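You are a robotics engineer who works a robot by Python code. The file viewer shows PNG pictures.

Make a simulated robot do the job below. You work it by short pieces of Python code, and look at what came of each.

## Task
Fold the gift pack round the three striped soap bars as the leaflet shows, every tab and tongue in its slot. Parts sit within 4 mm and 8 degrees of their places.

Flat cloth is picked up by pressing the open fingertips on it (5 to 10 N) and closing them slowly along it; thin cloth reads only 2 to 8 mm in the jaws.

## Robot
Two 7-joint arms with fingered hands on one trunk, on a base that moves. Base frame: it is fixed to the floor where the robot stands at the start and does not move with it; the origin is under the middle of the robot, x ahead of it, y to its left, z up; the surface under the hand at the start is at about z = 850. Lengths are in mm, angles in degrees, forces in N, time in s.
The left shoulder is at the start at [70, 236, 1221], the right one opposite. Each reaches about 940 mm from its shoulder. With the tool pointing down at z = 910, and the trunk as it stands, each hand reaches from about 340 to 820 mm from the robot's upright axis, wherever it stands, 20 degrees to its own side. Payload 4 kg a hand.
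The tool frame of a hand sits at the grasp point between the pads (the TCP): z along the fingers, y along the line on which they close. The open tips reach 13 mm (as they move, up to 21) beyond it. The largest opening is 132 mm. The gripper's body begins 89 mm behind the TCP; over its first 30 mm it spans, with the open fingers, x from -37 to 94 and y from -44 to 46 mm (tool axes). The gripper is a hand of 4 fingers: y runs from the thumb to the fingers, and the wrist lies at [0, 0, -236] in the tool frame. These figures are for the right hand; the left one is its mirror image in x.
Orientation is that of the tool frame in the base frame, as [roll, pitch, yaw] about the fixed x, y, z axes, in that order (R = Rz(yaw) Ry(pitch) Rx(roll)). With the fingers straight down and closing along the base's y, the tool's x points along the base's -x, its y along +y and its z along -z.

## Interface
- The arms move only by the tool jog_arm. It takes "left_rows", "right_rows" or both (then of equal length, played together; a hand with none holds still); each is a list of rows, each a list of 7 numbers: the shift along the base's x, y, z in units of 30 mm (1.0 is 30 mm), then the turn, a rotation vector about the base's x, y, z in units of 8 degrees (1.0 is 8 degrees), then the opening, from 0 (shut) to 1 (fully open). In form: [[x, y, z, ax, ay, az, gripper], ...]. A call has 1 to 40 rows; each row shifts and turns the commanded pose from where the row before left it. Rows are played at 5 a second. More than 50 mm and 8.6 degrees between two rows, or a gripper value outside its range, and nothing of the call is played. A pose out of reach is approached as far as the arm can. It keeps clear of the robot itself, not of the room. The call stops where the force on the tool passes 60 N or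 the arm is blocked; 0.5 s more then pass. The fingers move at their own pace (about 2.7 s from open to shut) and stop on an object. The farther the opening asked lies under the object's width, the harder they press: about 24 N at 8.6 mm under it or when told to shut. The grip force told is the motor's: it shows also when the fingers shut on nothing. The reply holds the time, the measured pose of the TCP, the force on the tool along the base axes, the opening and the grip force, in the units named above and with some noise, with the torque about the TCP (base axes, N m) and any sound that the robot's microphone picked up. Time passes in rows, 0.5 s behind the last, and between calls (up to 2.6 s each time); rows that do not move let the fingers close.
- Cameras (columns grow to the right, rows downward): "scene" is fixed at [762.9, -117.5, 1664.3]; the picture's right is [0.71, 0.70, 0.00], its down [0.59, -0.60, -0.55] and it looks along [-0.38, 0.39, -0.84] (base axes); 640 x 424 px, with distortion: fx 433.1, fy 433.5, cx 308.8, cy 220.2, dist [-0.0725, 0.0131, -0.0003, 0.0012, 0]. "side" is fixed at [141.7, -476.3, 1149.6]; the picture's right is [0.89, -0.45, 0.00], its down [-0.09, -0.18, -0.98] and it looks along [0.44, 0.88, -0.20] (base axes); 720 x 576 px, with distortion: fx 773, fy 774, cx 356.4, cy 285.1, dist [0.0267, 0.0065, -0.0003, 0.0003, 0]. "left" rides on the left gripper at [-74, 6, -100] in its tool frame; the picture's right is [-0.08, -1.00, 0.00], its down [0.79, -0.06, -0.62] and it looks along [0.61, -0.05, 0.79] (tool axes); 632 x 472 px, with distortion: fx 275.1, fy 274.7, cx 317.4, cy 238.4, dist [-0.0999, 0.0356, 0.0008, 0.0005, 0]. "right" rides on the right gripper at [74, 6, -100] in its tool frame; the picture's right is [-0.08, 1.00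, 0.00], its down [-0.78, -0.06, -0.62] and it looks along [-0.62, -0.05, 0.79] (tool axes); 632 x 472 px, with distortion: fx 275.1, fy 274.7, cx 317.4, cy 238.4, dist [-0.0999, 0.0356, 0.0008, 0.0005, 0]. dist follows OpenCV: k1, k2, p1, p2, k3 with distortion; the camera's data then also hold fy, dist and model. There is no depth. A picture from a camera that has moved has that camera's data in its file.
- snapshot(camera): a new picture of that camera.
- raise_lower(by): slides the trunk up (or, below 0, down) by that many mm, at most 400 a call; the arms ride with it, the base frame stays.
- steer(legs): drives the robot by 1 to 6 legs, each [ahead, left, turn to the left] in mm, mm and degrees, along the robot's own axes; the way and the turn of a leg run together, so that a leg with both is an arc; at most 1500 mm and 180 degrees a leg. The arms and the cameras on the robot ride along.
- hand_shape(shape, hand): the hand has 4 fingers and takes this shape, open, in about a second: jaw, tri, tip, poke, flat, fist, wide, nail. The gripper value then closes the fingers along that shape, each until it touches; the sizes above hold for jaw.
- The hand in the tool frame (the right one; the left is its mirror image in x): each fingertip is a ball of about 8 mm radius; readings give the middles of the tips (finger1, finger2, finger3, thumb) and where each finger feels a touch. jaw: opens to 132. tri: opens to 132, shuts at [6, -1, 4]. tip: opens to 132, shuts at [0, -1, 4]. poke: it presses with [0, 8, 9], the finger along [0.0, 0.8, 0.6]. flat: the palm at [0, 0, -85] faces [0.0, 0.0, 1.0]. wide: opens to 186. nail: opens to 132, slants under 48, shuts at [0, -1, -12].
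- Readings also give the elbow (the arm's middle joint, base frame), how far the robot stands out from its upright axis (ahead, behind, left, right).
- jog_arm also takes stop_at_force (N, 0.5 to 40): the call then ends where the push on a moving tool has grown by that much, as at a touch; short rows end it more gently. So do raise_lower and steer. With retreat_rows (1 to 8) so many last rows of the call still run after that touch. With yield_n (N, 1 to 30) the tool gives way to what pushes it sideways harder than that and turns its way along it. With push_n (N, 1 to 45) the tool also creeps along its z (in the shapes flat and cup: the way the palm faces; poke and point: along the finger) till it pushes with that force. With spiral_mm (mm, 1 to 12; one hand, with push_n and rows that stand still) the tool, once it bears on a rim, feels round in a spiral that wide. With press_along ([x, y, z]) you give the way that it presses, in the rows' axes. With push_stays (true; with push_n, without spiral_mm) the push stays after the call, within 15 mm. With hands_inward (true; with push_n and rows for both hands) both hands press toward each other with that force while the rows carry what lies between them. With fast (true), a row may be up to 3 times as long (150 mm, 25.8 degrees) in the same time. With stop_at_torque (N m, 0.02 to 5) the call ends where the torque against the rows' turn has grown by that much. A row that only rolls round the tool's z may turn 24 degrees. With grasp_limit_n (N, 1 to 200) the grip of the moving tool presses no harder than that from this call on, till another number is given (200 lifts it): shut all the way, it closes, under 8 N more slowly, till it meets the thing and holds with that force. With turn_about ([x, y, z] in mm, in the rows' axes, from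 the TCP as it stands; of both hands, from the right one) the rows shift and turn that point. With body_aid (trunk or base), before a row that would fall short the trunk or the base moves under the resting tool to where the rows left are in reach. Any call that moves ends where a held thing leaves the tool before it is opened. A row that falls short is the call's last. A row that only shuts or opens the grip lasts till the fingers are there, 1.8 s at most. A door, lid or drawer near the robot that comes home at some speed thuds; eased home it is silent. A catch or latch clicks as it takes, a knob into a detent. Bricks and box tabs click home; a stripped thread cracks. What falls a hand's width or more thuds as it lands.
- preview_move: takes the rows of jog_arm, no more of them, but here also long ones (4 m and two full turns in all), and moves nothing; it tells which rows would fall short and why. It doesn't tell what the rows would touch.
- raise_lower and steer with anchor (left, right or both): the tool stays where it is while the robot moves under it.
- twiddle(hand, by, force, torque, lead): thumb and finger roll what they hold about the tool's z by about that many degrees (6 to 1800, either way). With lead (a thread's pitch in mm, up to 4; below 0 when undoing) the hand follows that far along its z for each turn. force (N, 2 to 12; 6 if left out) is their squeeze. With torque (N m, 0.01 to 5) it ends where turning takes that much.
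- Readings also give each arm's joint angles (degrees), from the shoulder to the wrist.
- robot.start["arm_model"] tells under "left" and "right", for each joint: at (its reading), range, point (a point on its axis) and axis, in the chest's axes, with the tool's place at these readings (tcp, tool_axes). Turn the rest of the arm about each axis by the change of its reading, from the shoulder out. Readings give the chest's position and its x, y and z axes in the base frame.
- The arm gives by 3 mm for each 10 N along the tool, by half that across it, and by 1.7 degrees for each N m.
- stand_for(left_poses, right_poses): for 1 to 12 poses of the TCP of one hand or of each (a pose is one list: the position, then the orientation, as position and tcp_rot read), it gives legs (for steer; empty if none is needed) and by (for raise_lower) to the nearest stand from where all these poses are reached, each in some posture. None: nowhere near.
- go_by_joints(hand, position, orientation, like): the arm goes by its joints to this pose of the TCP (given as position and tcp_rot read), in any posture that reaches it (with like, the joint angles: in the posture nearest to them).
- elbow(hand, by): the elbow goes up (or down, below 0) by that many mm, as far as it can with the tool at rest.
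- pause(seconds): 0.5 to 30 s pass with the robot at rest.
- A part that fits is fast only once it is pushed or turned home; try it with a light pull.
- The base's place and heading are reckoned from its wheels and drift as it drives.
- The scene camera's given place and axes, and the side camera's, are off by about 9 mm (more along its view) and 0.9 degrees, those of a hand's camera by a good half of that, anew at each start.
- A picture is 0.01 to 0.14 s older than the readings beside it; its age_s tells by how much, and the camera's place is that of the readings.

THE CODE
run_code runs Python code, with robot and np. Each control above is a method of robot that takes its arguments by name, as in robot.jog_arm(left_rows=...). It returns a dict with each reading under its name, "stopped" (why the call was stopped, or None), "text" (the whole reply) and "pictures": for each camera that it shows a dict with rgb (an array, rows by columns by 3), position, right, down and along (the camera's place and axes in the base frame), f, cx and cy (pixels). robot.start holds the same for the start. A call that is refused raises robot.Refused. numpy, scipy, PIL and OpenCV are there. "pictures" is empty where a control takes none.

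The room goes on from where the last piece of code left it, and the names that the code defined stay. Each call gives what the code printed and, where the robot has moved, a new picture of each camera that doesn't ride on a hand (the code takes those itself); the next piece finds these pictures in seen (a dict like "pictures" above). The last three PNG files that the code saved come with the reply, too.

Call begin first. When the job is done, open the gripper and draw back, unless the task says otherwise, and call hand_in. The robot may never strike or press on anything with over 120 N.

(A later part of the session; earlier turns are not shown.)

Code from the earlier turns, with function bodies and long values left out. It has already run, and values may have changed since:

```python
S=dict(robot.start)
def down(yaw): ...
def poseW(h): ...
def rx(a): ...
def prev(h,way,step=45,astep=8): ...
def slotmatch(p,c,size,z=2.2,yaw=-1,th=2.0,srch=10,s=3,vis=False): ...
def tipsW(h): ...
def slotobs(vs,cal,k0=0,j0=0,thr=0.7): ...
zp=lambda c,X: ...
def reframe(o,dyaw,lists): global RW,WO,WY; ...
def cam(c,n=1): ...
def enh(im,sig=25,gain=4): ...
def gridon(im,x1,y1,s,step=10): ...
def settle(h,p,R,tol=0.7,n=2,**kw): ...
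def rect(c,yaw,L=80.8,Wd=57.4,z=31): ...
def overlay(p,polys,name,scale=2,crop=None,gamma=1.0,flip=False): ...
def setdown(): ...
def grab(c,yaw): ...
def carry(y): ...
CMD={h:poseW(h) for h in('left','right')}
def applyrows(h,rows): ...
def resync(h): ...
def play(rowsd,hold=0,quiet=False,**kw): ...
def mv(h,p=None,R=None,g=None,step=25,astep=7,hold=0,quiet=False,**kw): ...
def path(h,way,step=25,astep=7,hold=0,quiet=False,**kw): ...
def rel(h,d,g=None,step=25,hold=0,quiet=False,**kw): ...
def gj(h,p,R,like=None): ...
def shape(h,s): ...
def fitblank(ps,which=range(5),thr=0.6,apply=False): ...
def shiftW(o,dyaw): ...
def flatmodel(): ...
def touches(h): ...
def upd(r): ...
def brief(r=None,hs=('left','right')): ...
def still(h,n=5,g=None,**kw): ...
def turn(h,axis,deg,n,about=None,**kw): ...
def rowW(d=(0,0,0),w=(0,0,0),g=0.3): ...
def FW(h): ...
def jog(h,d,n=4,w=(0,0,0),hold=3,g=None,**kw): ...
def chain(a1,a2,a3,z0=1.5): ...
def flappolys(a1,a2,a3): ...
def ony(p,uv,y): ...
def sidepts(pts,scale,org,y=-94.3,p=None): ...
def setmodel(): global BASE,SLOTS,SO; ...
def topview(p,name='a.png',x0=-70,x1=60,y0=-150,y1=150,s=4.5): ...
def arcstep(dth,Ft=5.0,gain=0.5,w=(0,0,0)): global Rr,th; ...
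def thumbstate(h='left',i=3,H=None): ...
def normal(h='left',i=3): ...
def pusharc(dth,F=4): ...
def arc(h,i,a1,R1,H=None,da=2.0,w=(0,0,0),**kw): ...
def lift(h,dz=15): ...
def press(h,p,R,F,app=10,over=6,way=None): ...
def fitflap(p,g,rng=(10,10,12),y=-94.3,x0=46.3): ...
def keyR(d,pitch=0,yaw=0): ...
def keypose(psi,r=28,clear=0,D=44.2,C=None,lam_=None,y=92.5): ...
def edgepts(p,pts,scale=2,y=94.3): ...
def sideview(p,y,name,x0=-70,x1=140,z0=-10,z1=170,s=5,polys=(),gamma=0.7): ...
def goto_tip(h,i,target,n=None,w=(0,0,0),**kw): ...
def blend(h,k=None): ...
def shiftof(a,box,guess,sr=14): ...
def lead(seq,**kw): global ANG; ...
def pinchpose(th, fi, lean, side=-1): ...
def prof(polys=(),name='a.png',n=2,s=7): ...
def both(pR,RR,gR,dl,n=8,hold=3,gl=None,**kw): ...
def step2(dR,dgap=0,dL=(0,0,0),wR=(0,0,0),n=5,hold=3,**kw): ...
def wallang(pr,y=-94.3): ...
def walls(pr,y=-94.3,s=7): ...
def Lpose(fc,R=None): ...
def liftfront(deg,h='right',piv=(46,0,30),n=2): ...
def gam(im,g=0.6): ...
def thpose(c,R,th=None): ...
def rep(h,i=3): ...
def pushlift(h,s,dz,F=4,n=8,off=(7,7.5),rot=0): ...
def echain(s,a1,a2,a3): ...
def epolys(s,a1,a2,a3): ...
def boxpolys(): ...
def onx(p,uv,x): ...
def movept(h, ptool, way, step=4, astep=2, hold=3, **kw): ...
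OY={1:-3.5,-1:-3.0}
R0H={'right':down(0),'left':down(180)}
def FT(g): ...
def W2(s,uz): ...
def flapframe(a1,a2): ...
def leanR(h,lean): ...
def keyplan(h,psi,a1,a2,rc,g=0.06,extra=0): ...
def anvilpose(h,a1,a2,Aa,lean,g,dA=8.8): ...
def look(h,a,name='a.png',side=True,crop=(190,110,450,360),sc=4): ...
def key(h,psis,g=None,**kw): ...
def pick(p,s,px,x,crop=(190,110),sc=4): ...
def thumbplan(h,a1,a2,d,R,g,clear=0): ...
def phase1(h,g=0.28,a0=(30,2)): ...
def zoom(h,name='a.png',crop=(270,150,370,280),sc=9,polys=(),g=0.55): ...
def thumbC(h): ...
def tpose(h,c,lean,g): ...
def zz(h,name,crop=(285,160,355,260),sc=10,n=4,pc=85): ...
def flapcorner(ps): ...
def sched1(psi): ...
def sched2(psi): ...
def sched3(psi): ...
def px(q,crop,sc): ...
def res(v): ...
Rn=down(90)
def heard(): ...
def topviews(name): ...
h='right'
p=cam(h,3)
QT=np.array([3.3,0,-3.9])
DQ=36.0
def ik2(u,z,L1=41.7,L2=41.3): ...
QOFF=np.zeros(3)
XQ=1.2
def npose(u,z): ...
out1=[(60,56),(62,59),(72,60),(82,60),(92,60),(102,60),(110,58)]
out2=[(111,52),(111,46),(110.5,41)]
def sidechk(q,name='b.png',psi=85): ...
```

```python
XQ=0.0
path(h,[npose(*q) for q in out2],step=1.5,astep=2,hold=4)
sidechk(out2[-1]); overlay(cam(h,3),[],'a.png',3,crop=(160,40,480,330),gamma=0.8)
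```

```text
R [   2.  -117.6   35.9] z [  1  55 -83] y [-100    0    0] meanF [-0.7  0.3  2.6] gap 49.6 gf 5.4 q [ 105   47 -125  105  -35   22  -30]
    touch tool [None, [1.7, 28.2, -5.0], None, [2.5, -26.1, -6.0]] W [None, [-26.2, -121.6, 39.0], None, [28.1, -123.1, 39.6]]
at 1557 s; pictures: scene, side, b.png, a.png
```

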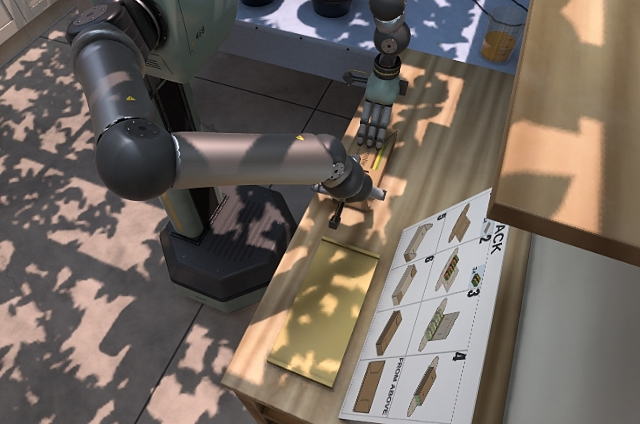

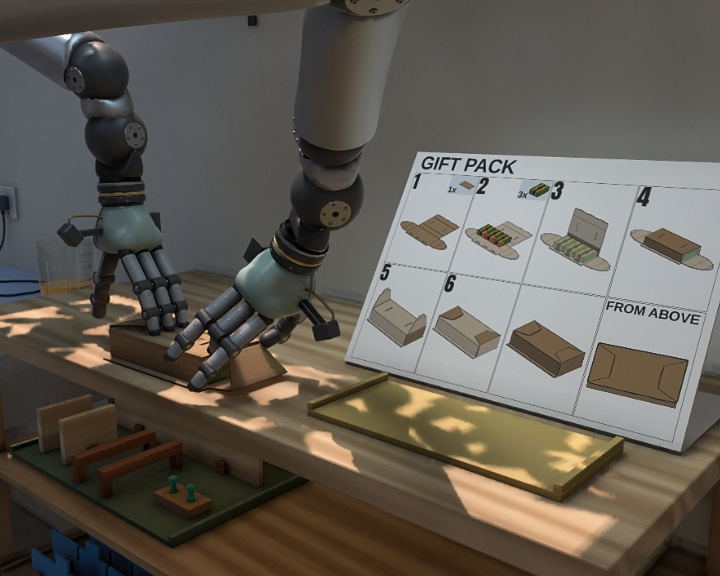

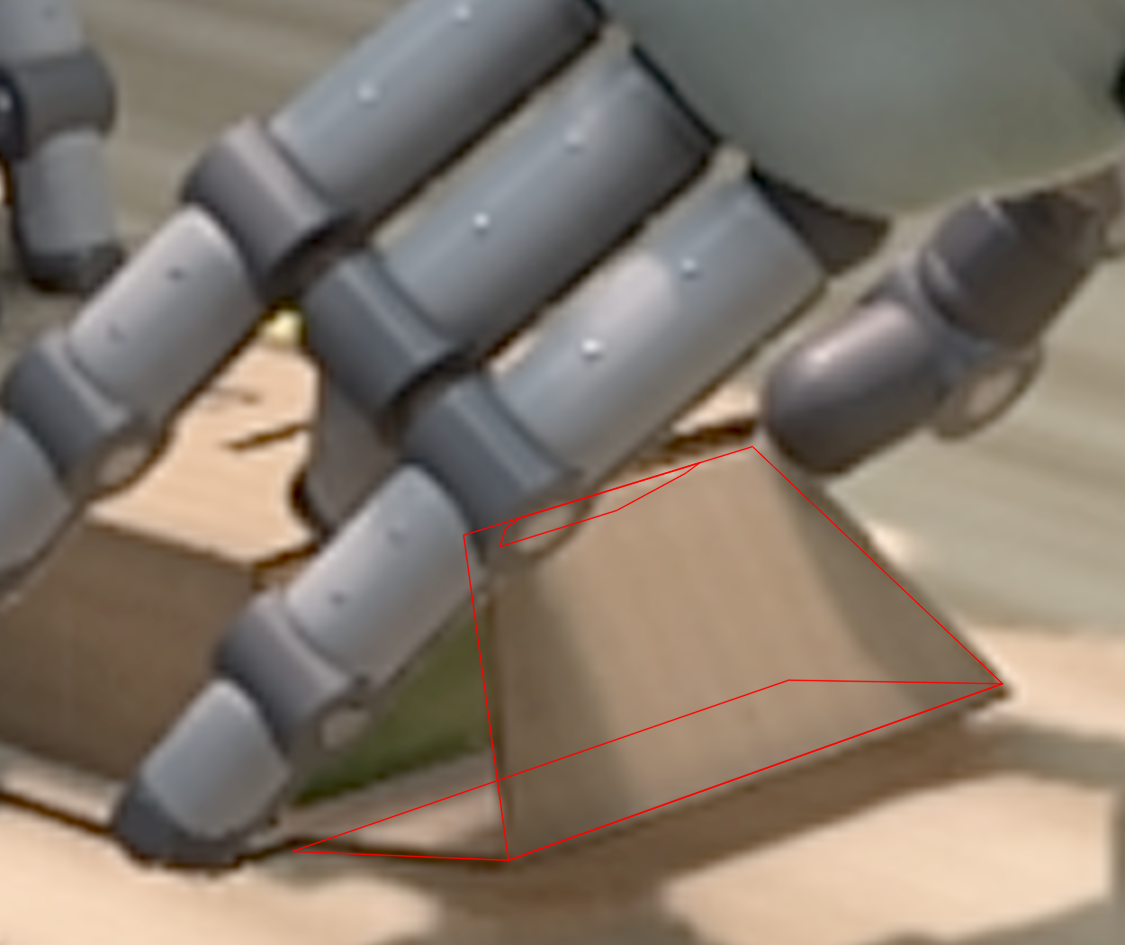

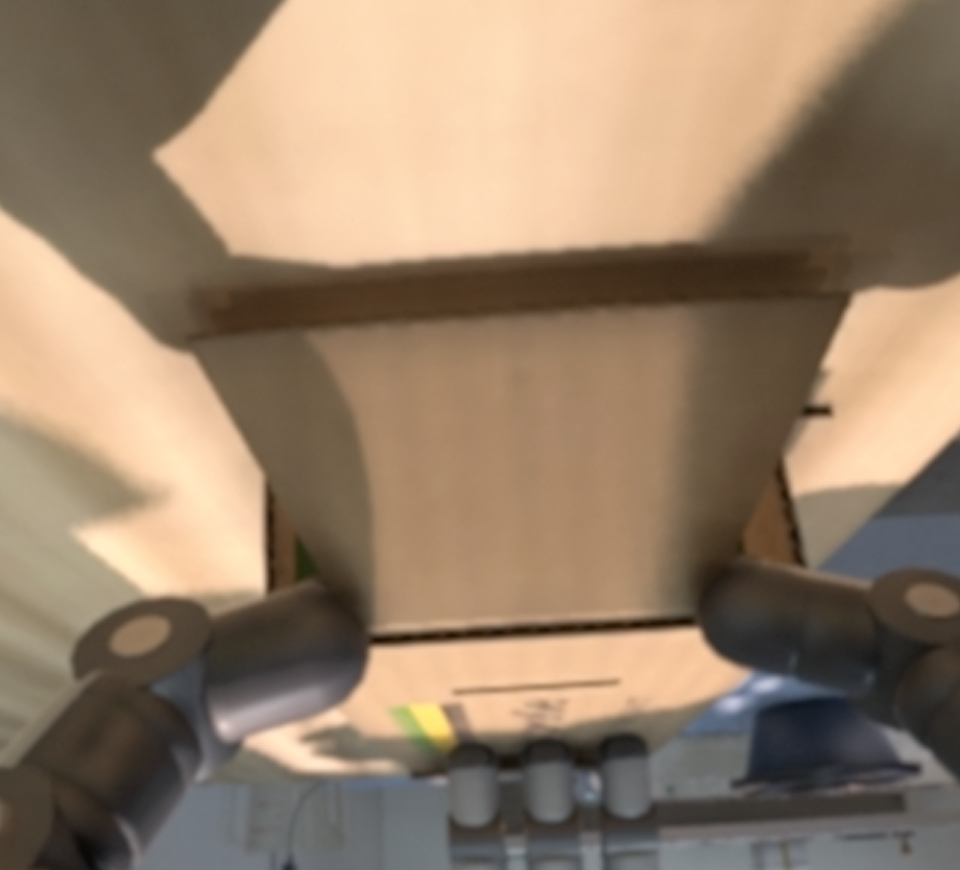

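```python
path(h,[npose(110,38.5)],step=1.0,astep=2,hold=4); print(ik2(110,38.5)); print(tipsW(h).round(1))
path(h,[npose(108,44),npose(105,46.5)],step=1.2,astep=2,hold=4)
for q in ((102.5,47.2),(100,48),(98,48.7)):
    path(h,[npose(*q)],step=0.8,astep=2,hold=5,quiet=True); print(q,poseW(h)[0].round(1),npose(*q)[0].round(1),FW(h).round(1),FW('left').round(1),S['right_finger_gap'],S['_last']['stopped'])
ps=sidechk(q,psi=112); overlay(cam(h,3),[],'a.png',3,crop=(160,40,480,330),gamma=0.8)
overlay(ps,[],'c.png',9,crop=(175,295,300,400),gamma=0.6)
```

```text
R [   0.9 -117.3   32.3] z [  1  53 -85] y [-100    0   -1] meanF [-0.6 -0.   2.8] gap 49.6 gf 5.1 q [ 105   47 -125  105  -36   21  -30]
    touch tool [None, [3.2, 28.1, -5.2], None, [1.3, -26.8, -6.8]] W [None, [-27.2, -122.8, 34.8], None, [27.7, -122.0, 37.6]]
(np.float64(8.574551891604887), np.float64(123.23683000732943))
[[ -89.2 -138.7   22.8]
 [ -32.  -122.9   40. ]
 [ -89.3 -100.6   47.7]
 [  34.1 -124.1   43.1]]
R [   1.5 -111.5   40.7] z [  0  48 -88] y [-100    0    0] meanF [-0.3  0.   1.2] gap 49.6 gf 5.3 q [ 107   44 -125  106  -40   20  -27]
    touch tool [None, [3.0, 27.1, -3.9], None, [0.6, -26.2, -6.9]] W [None, [-25.6, -116.0, 42.6], None, [27.7, -115.3, 46.5]]
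(102.5, 47.2) [   0.3 -107.9   42.6] [   0.  -108.7   41.9] [ 0.2 -2.7  1.7] [-0.4  1.7 17.7] 46.9 None
(100, 48) [   1.8 -105.    42.5] [   0.  -106.4   42.7] [-0.4 -1.4  1.2] [ 0.3  1.4 17.8] 43.1 None
(98, 48.7) [  -0.7 -104.2   42.3] [   0.  -104.6   43.5] [-0.6 -0.1  1. ] [-0.6  1.3 17.4] 29.0 stopped in row 6 (right hand): the held thing left the tool; the commanded pose is now the measured one
at 1568 s; pictures: scene, side, b.png, a.png, c.png
```

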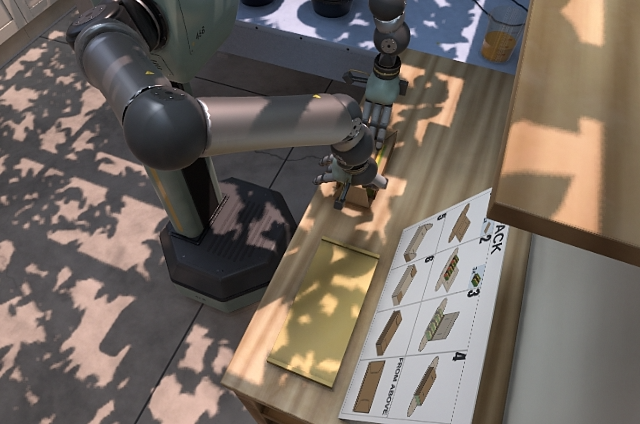

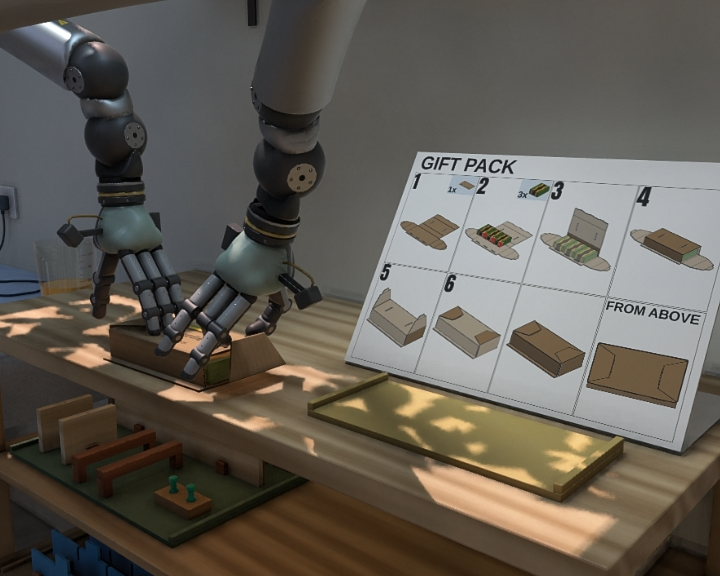

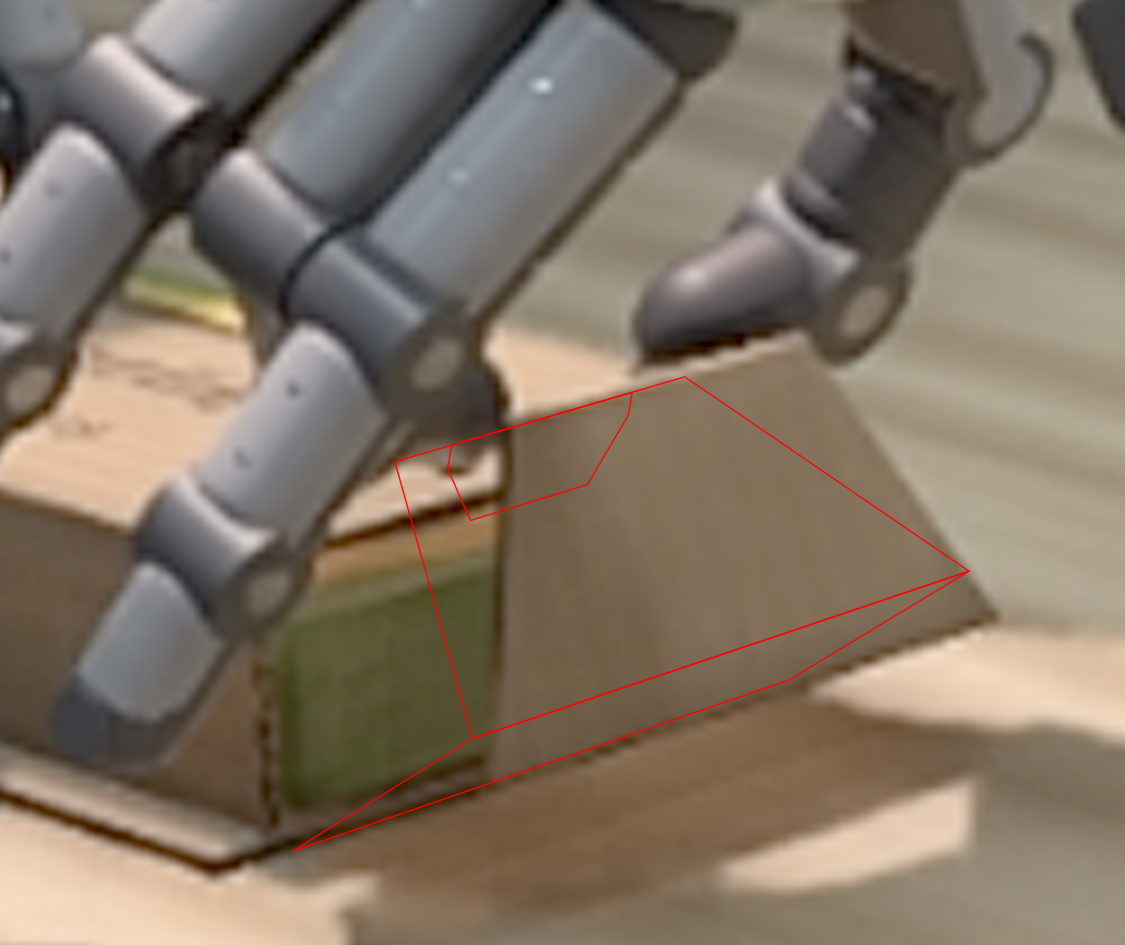

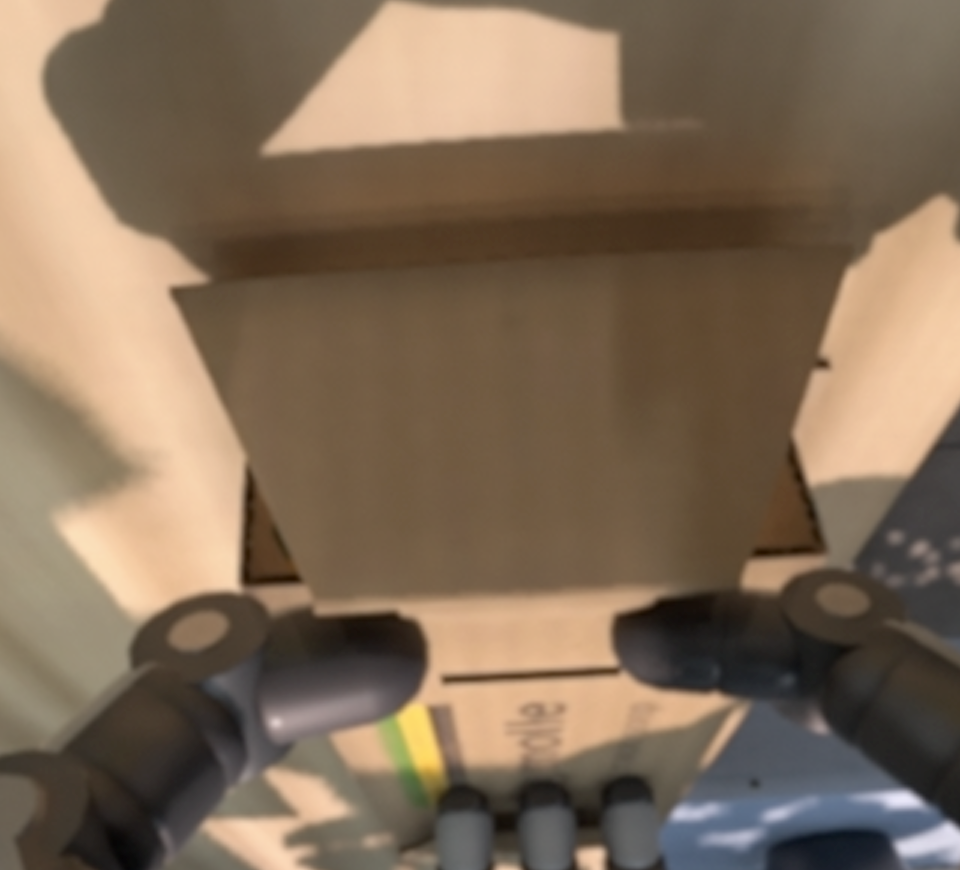

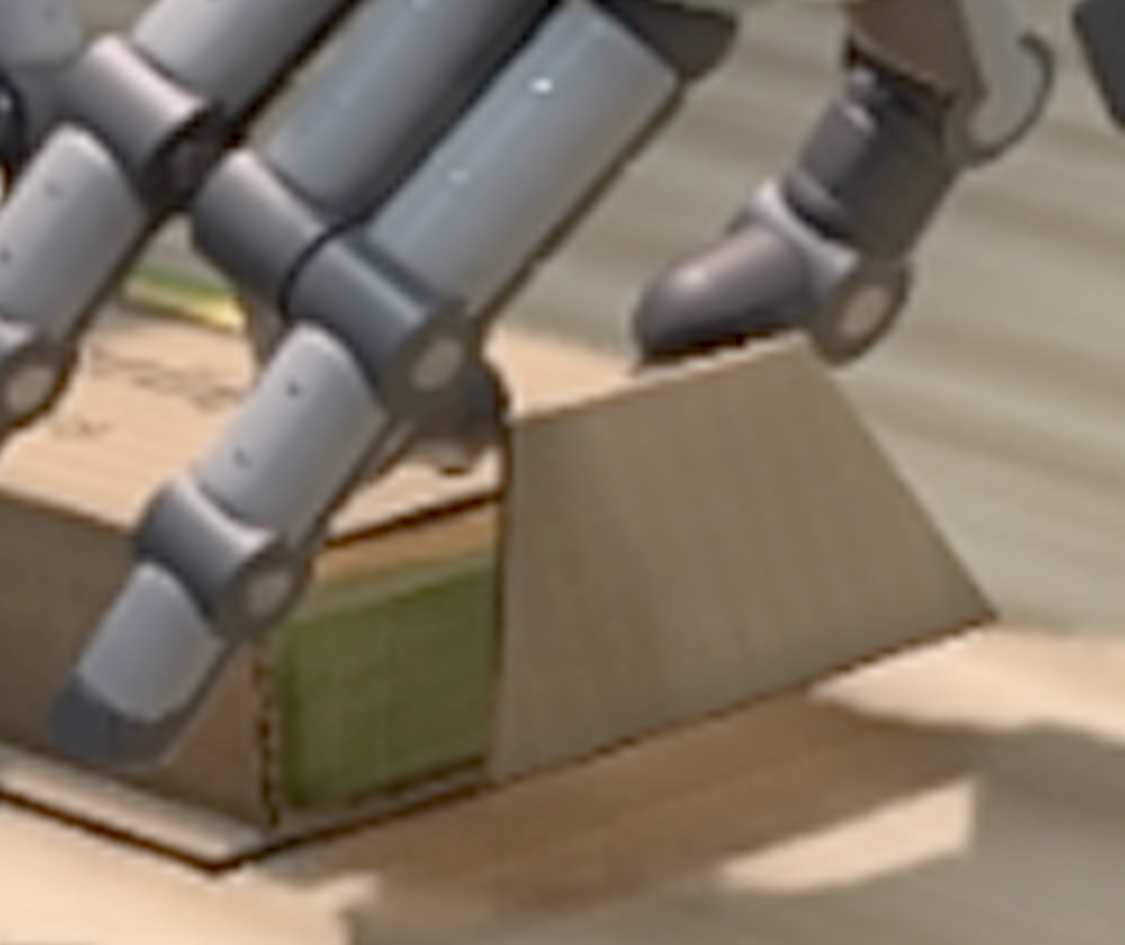

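```python
resync(h)
jog(h,(0,2,3),n=2,hold=1,quiet=True)
still(h,6,g=0.62,quiet=True); resync(h); brief(S['_last'],(h,))
jog(h,(0,-12,55),n=10,hold=1)
path(h,[([0,-135,130],down(90),None),([0,-140,130],down(0),None)],step=10,astep=6,hold=1,quiet=True)
shape(h,'jaw'); resync(h)
still(h,10,g=0.45,quiet=True)
mv(h,[1,-122,88],leanR(h,10),step=8,astep=3,hold=4)
pA=cam(h,5); overlay(pA,epolys(-1,25,91,85),'a.png',5,crop=(210,90,400,290),gamma=0.7)
mv(h,[1,-135,84],leanR(h,-30),step=8,astep=3,hold=4)
pB=cam(h,5); overlay(pB,epolys(-1,25,91,85),'b.png',5,crop=(210,90,400,290),gamma=0.7)
overlay(cam('side',4),epolys(-1,25,91,85),'c.png',9,crop=(175,295,300,400),gamma=0.6)
```

```text
R [   3.9 -103.7   53.5] z [ -1  39 -92] y [-100   -1    1] meanF [ 2.3 -5.  11. ] gap 78.4 gf 0.1 q [ 110   39 -124  105  -45   20  -24]
    touch tool [None, [0.9, 48.1, 14.4], None, None] W [None, [-44.4, -99.4, 40.3], None, None]
  (resync right [-2.7  1.8 -7.1] )
R [   1.2 -113.9  101.4] z [  0  39 -92] y [-100    0    0] F [ 0.  -0.4 -0.2] gap 85.4 gf 0.0 q [ 115   42 -122  108  -49   23  -22]
R [  -0.1 -122.7   89.1] z [  0 -17 -99] y [  0  99 -17] meanF [0.1 0.  0. ] gap 59.3 gf 0.0 q [ 116   18 -121  101  -73   18   76]
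R [   0.  -134.3   83.8] z [  0  50 -87] y [ 0 87 50] meanF [-0.2 -0.2  0.1] gap 59.3 gf 0.0 q [ 107   50 -116  107  -49   23   60]
at 1591 s; pictures: scene, side, a.png, b.png, c.png
```

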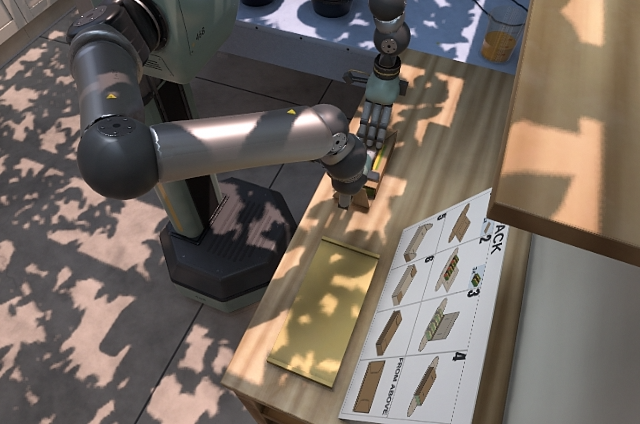

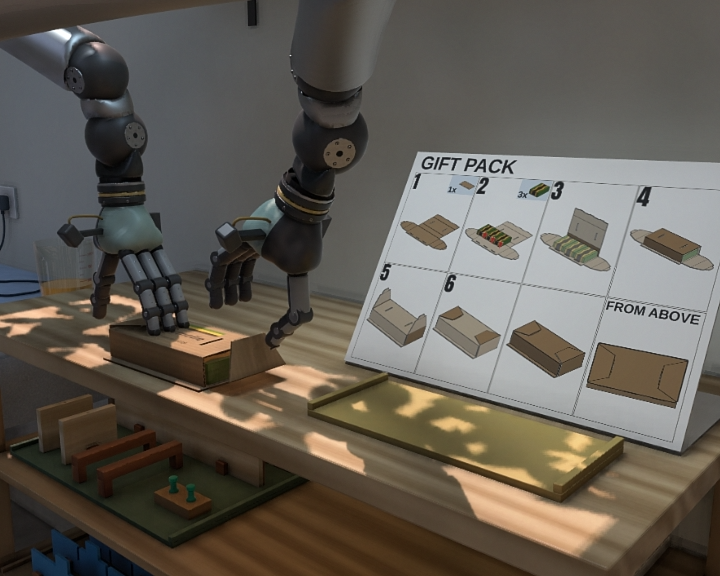

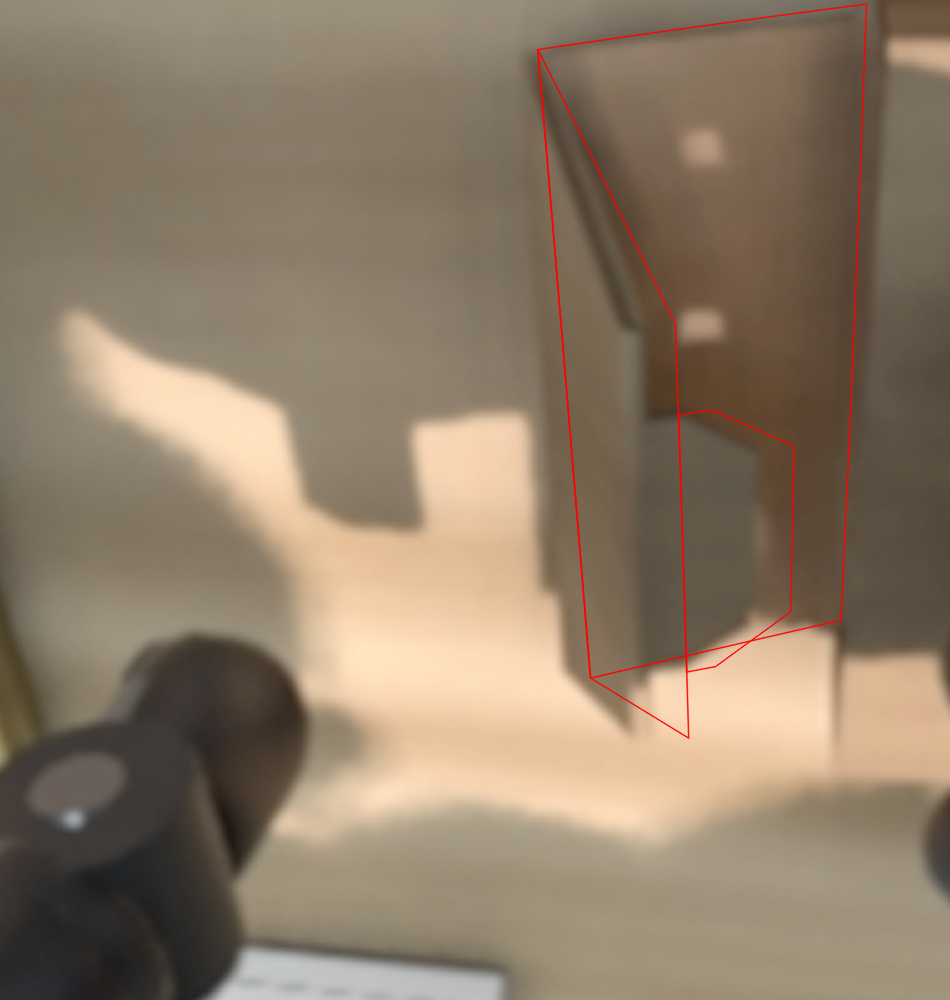

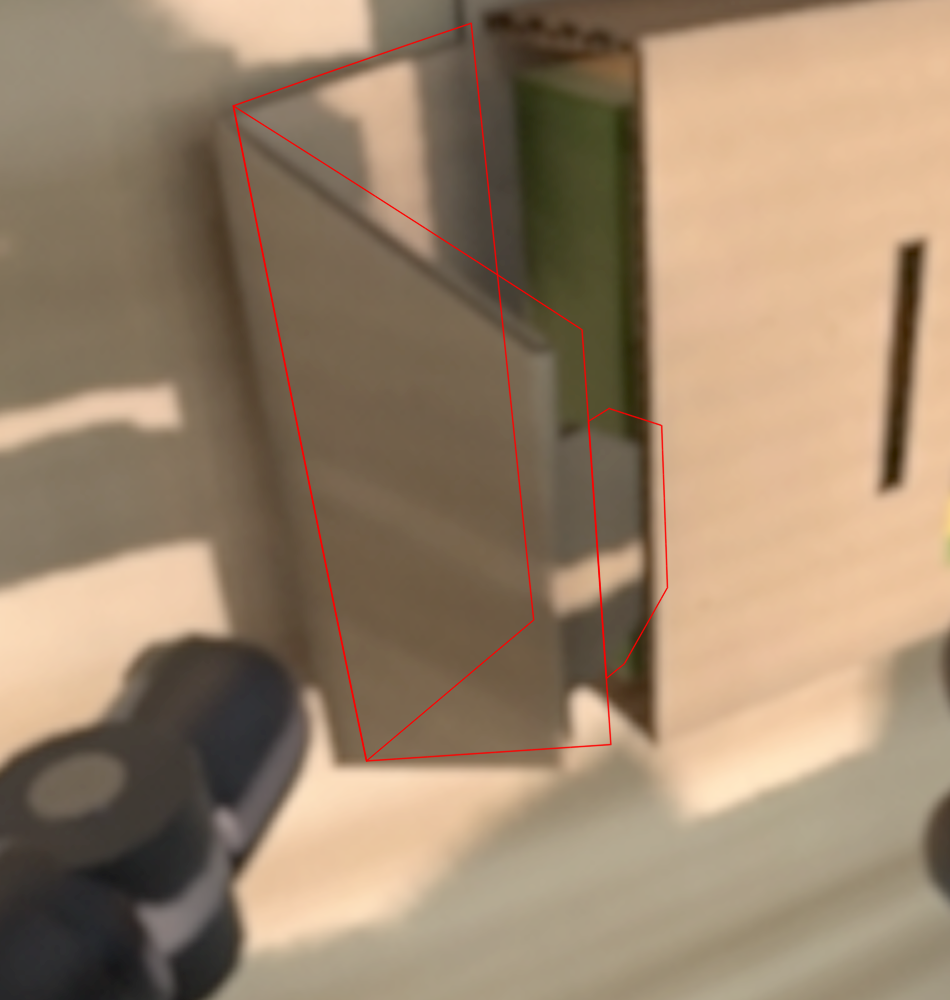

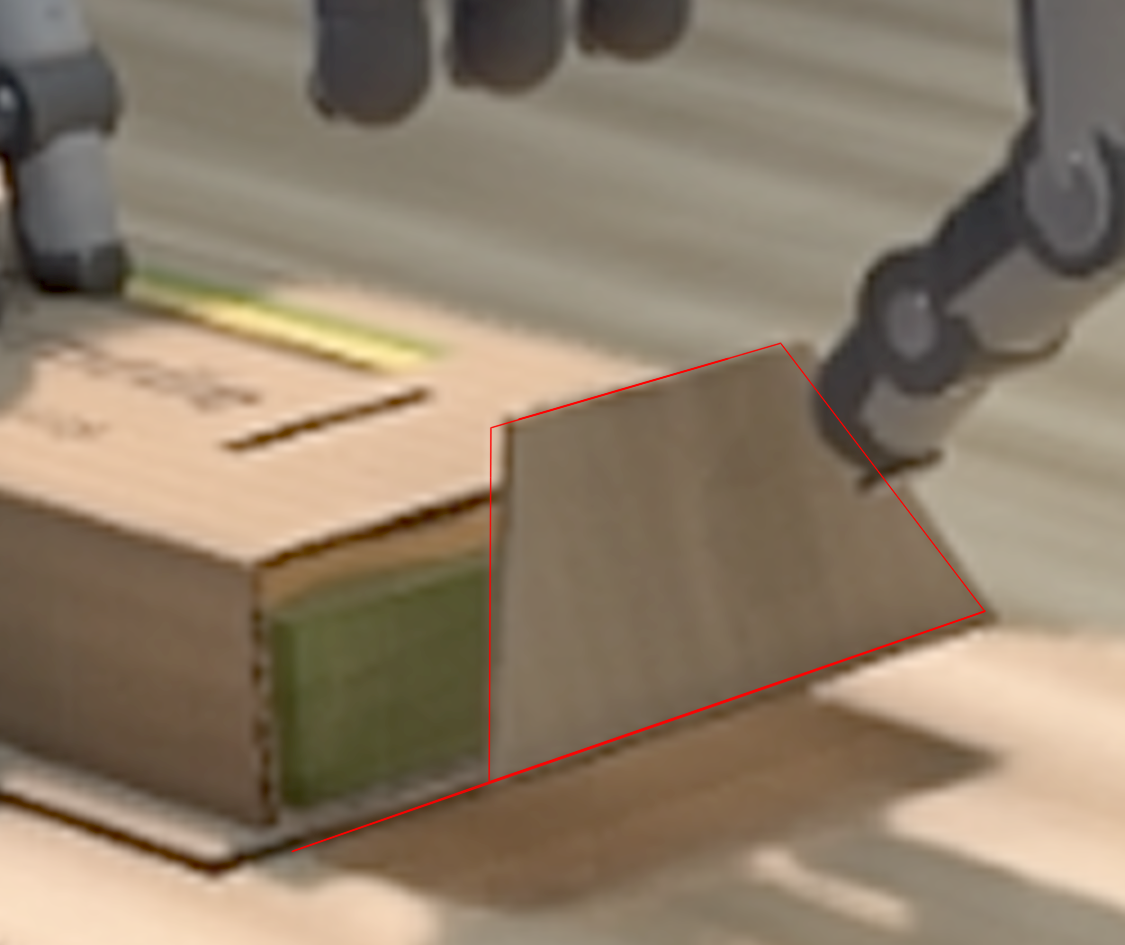

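```python
G2=0.07
def key2(psi,a1,lam,rc=9.0,cf=0.0,ct=0.0,g=None):
    g=G2 if g is None else g
    F,T=FT(g); D=np.linalg.norm((F-T)[1:]); H2,_,ea,eb=flapframe(a1,lam-a1); H3=H2+41.3*ea
    sn,cs=np.sin(np.radians(psi)),np.cos(np.radians(psi))
    rf=9.9+cf+np.clip((125-psi)/25,0,1)*1.5
    B=np.array([rc*cs+rf*sn,-rc*sn+rf*cs]); Tb=9.9+ct; Ta=B[0]-np.sqrt(D*D-(Tb-B[1])**2)
    Fw=W2(-1,H3+B[0]*ea+B[1]*eb); Tw=W2(-1,H3+Ta*ea+Tb*eb)
    v0=R0H['right'].apply(F-T); v=Fw-Tw; rho=np.degrees(np.arctan2(v[2],v[1])-np.arctan2(v0[2],v0[1])); rho=(rho+180)%360-180
    R=rx(rho)*R0H['right']; key2.info=dict(lean=round(-rho,1),Ta=round(Ta,1),F=Fw.round(1),T=Tw.round(1))
    return Fw-R.apply(F),R,g
for a in ((85,25,112,8,4,2),(85,25,112,8,0,0),(95,12,105,8.5),(103,1,100,9),(120,0.5,100,9.5),(135,0.5,100,9.5)):
    key2(*a); print(a,key2.info)
k0=key2(85,25,112,8,4,2)
mv(h,k0[0]+[0,-6,25],k0[1],step=5,astep=3,quiet=True)
still(h,8,g=G2,quiet=True)
path(h,[(k0[0]+[0,-2,8],k0[1],None),k0],step=2,hold=4); print(tipsW(h).round(1))
p=look(h,(25,87,85),crop=(220,130,400,320),sc=5,side=False)
```

```text
(85, 25, 112, 8, 4, 2) {'lean': np.float64(-29.9), 'Ta': np.float64(-4.1), 'F': array([   1. , -113.2,   69.8]), 'T': array([   1. , -137.9,   58.1])}
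(85, 25, 112, 8, 0, 0) {'lean': np.float64(-34.5), 'Ta': np.float64(-9.4), 'F': array([   1. , -114.3,   66. ]), 'T': array([   1. , -138. ,   52.4])}
(95, 12, 105, 8.5) {'lean': np.float64(-34.5), 'Ta': np.float64(-8.7), 'F': array([   1. , -121.2,   57.9]), 'T': array([   1. , -144.9,   44.2])}
(103, 1, 100, 9) {'lean': np.float64(-33.8), 'Ta': np.float64(-8.3), 'F': array([   1. , -124.9,   49.7]), 'T': array([   1. , -148.7,   36.4])}
(120, 0.5, 100, 9.5) {'lean': np.float64(-26.4), 'Ta': np.float64(-10.3), 'F': array([   1. , -123.7,   44.2]), 'T': array([   1. , -149.1,   34.1])}
(135, 0.5, 100, 9.5) {'lean': np.float64(-24.8), 'Ta': np.float64(-13.5), 'F': array([   1. , -124. ,   40.4]), 'T': array([   1. , -149.6,   31. ])}
R [   0.2 -125.9   68.8] z [  0  50 -87] y [ 0 87 50] meanF [ 0.2 -0.1 -0.1] gap 9.4 gf 0.2 q [ 105   49 -117  106  -47   21   60]
    touch tool [None, None, None, [0.0, -9.5, 11.1]] W [None, None, None, [0.3, -128.6, 54.4]]
[[ -22.8 -112.    70.4]
 [   0.4 -113.1   70.1]
 [  22.6 -112.5   72.1]
 [   0.7 -136.5   58.8]]
at 1599 s; pictures: scene, side, a.png
```

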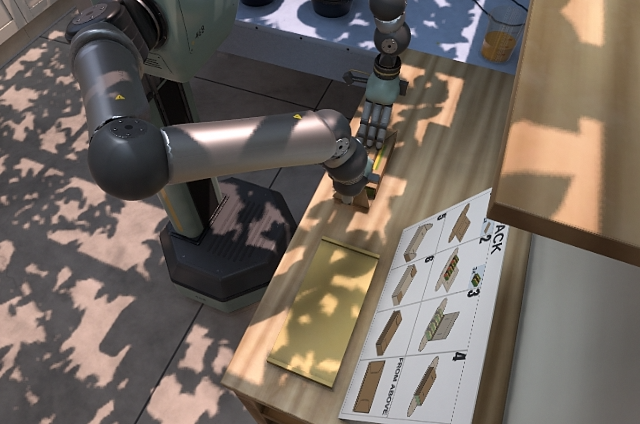

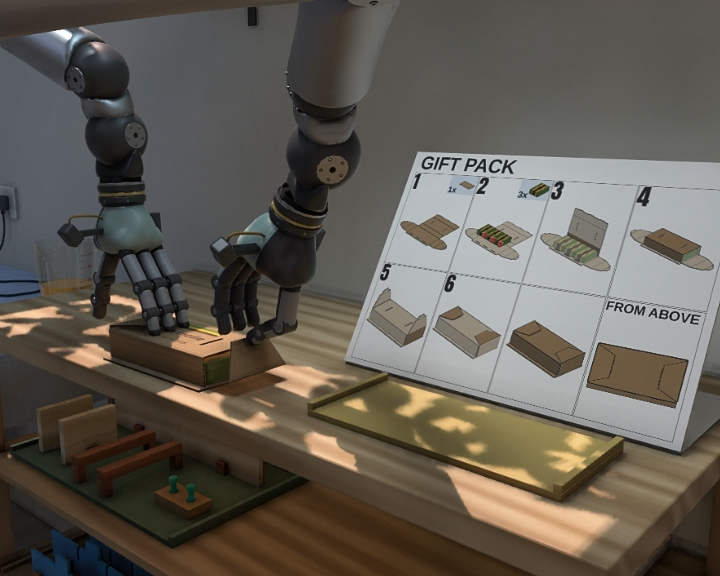

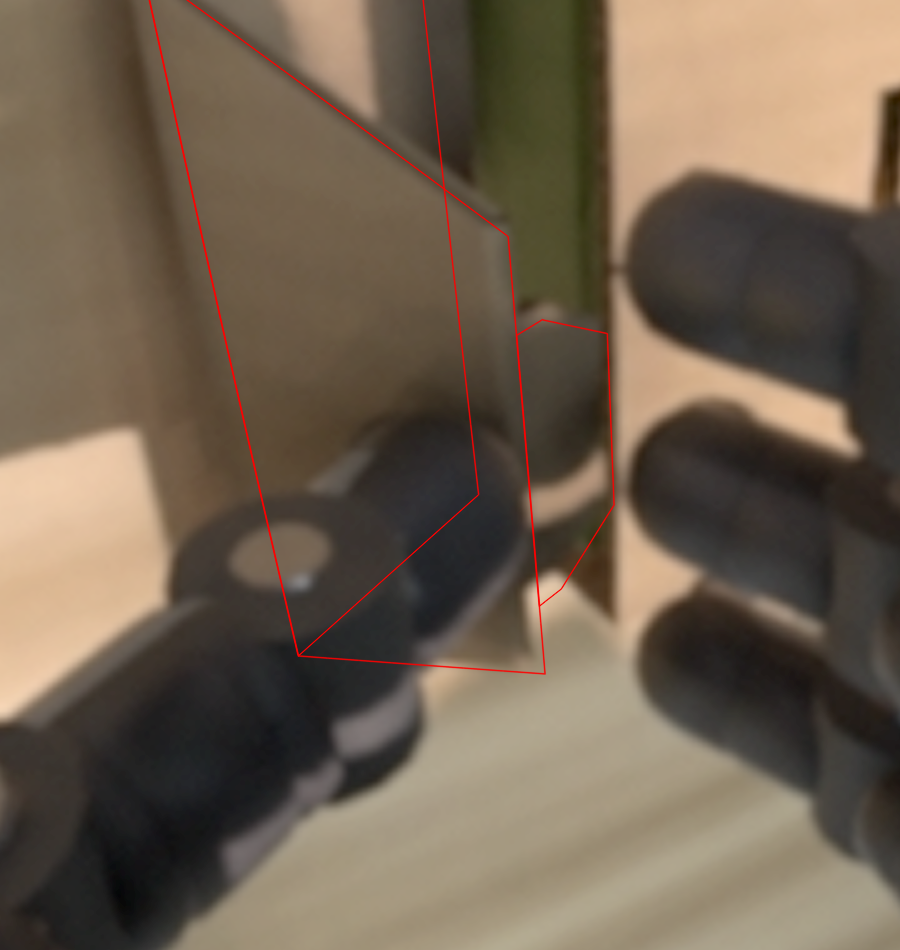

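```python
def k2(seq,**kw):
    r=path(h,[key2(*a) for a in seq],step=1.5,astep=2,hold=4,quiet=True,**kw)
    print('tips',tipsW(h)[[1,3]].round(1).tolist(),key2.info,'F',FW(h).round(1),'nF',normal(h,1),'nT',normal(h,3),S['right_finger_gap'],S['right_gripper_force'],[k for k,x in enumerate(S['_last'].get(h+'_touch') or []) if x],r['stopped'])
k2([(85,25,112,7.5,0,0),(90,18,108,7.5),(95,12,105,8)])
p=look(h,(12,93,95),crop=(220,130,400,320),sc=5,side=False)
k2([(99,6,102,8.3),(105,1,100,8.7)])
p=look(h,(1,99,105),name='b.png',crop=(220,130,400,320),sc=5,side=False)
overlay(cam('side',4),epolys(-1,1,99,105),'c.png',9,crop=(175,295,300,400),gamma=0.6)
```

```text
tips [[1.7, -120.9, 58.4], [0.7, -145.7, 43.8]] {'lean': np.float64(-36.0), 'Ta': np.float64(-9.1), 'F': array([   1. , -121.7,   58. ]), 'T': array([   1. , -145. ,   43.8])} F [-0.2  0.   0.9] nF [-1.  -2.8 -7. ] nT None 10.8 0.1 [1] None
tips [[1.9, -124.5, 50.2], [1.0, -150.0, 36.7]] {'lean': np.float64(-33.8), 'Ta': np.float64(-8.8), 'F': array([   1. , -124.9,   49.3]), 'T': array([   1. , -148.8,   35.9])} F [-0.5 -0.   1.7] nF [ 0.1 -3.8 -6.7] nT None 10.7 0.1 [1] None
at 1605 s; pictures: scene, side, a.png, b.png, c.png
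```

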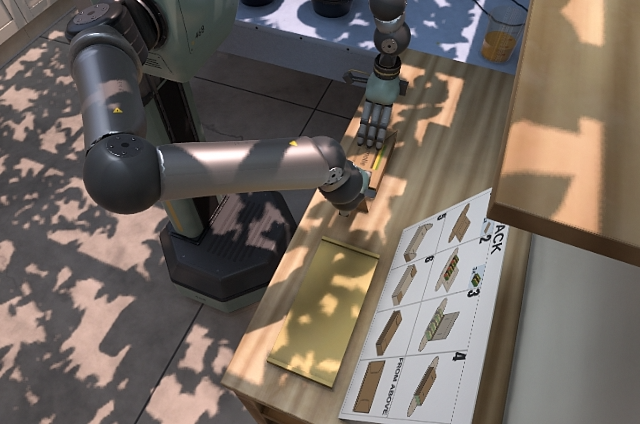

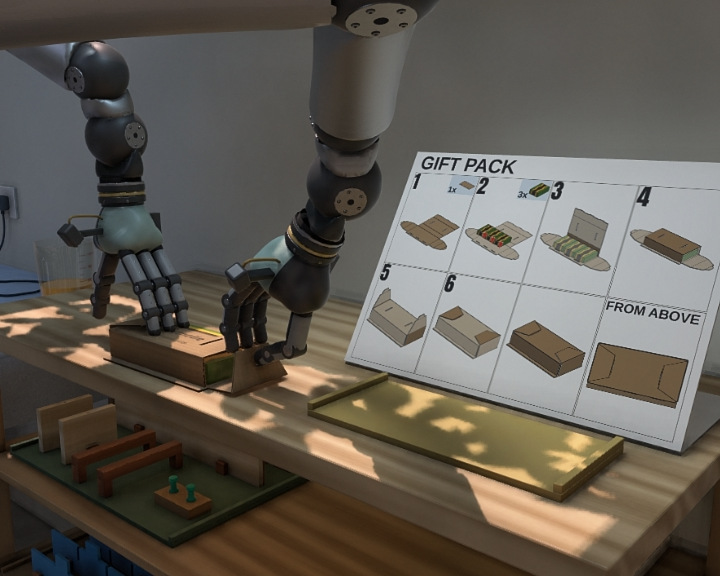

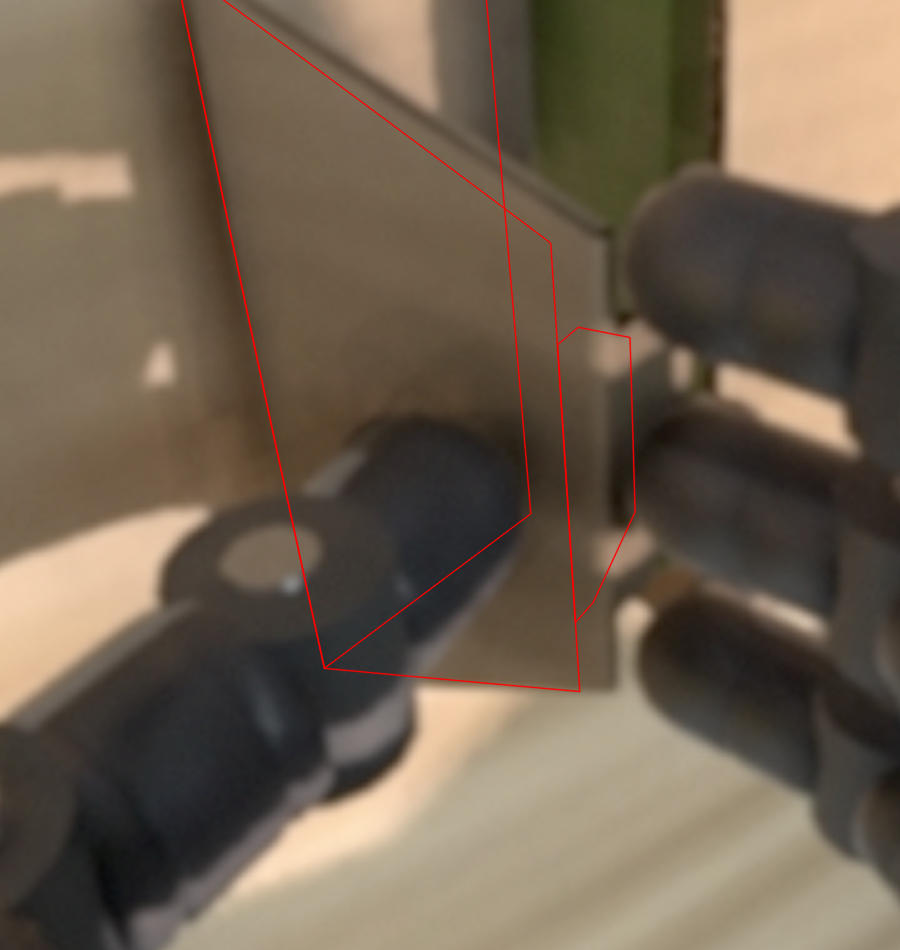

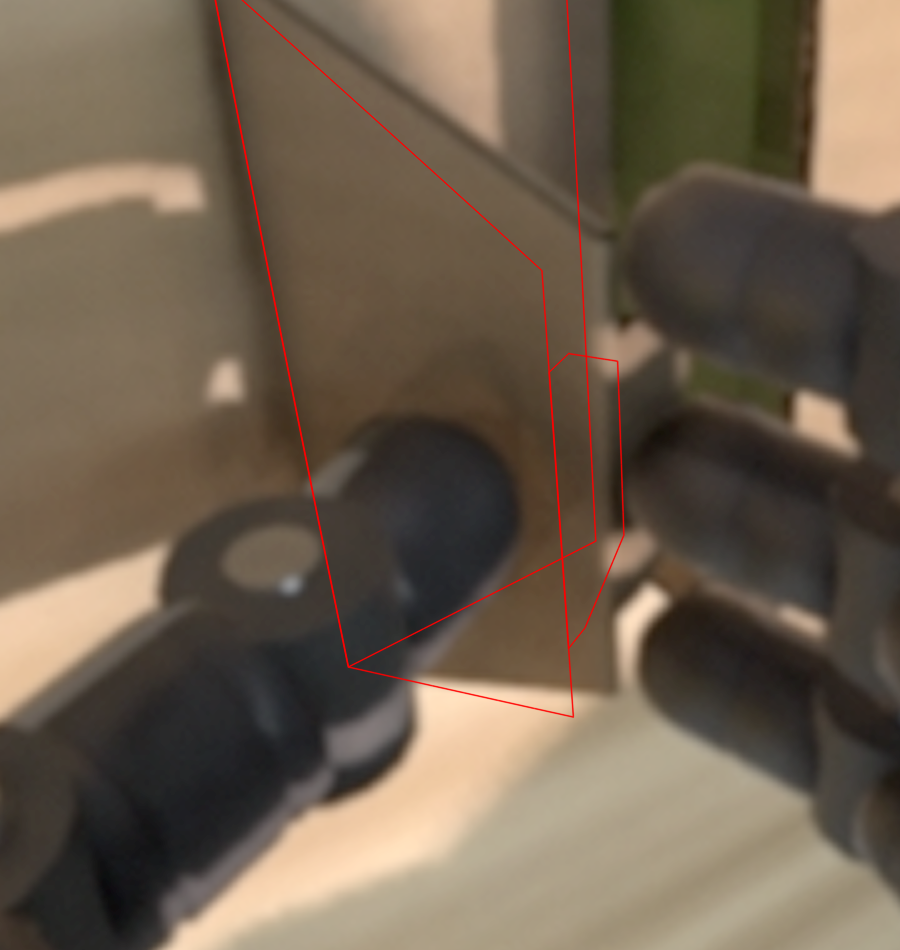

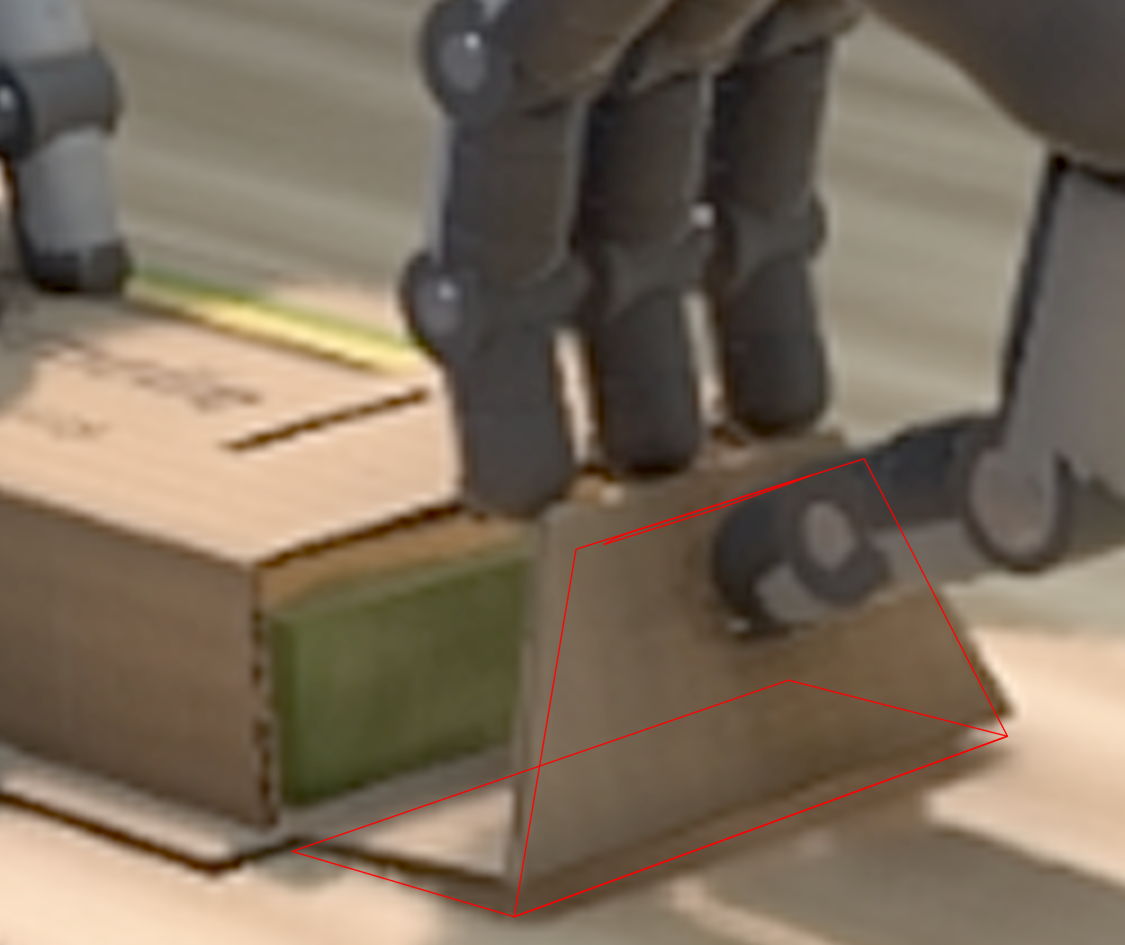

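```python
def fpose(psi,a1,lam,rc,lean,g,cf=0.0):
    H2,_,ea,eb=flapframe(a1,lam-a1); H3=H2+41.3*ea; sn,cs=np.sin(np.radians(psi)),np.cos(np.radians(psi)); rf=9.5+cf
    Fw=W2(-1,H3+(rc*cs+rf*sn)*ea+(-rc*sn+rf*cs)*eb); R=leanR('right',lean); fpose.F=Fw.round(1)
    return Fw-R.apply(FT(g)[0]),R,g
jog(h,(0,-1,12),n=6,hold=0,quiet=True); jog(h,(0,0,12),n=4,hold=1,quiet=True)
still(h,4,g=0.16,quiet=True)
path(h,[fpose(84,22,109,10.5,-36,0.16,6)],step=2,astep=2,hold=4); print(fpose.F,tipsW(h)[[1,3]].round(1))
p=look(h,(22,87,84),crop=(220,130,400,320),sc=5,side=False)
overlay(cam('side',4),epolys(-1,22,87,84),'c.png',9,crop=(175,295,300,400),gamma=0.6)
```

```text
R [   0.6 -133.1   62.9] z [ -1  59 -81] y [ 0 81 59] meanF [ 0.1  0.1 -0.2] gap 22.1 gf 0.0 q [ 101   53 -115  105  -43   25   56]
[   1.  -114.5   68.9] [[   1.4 -115.8   69.5]
 [   1.9 -147.5   48.7]]
at 1611 s; pictures: scene, side, a.png, c.png
```

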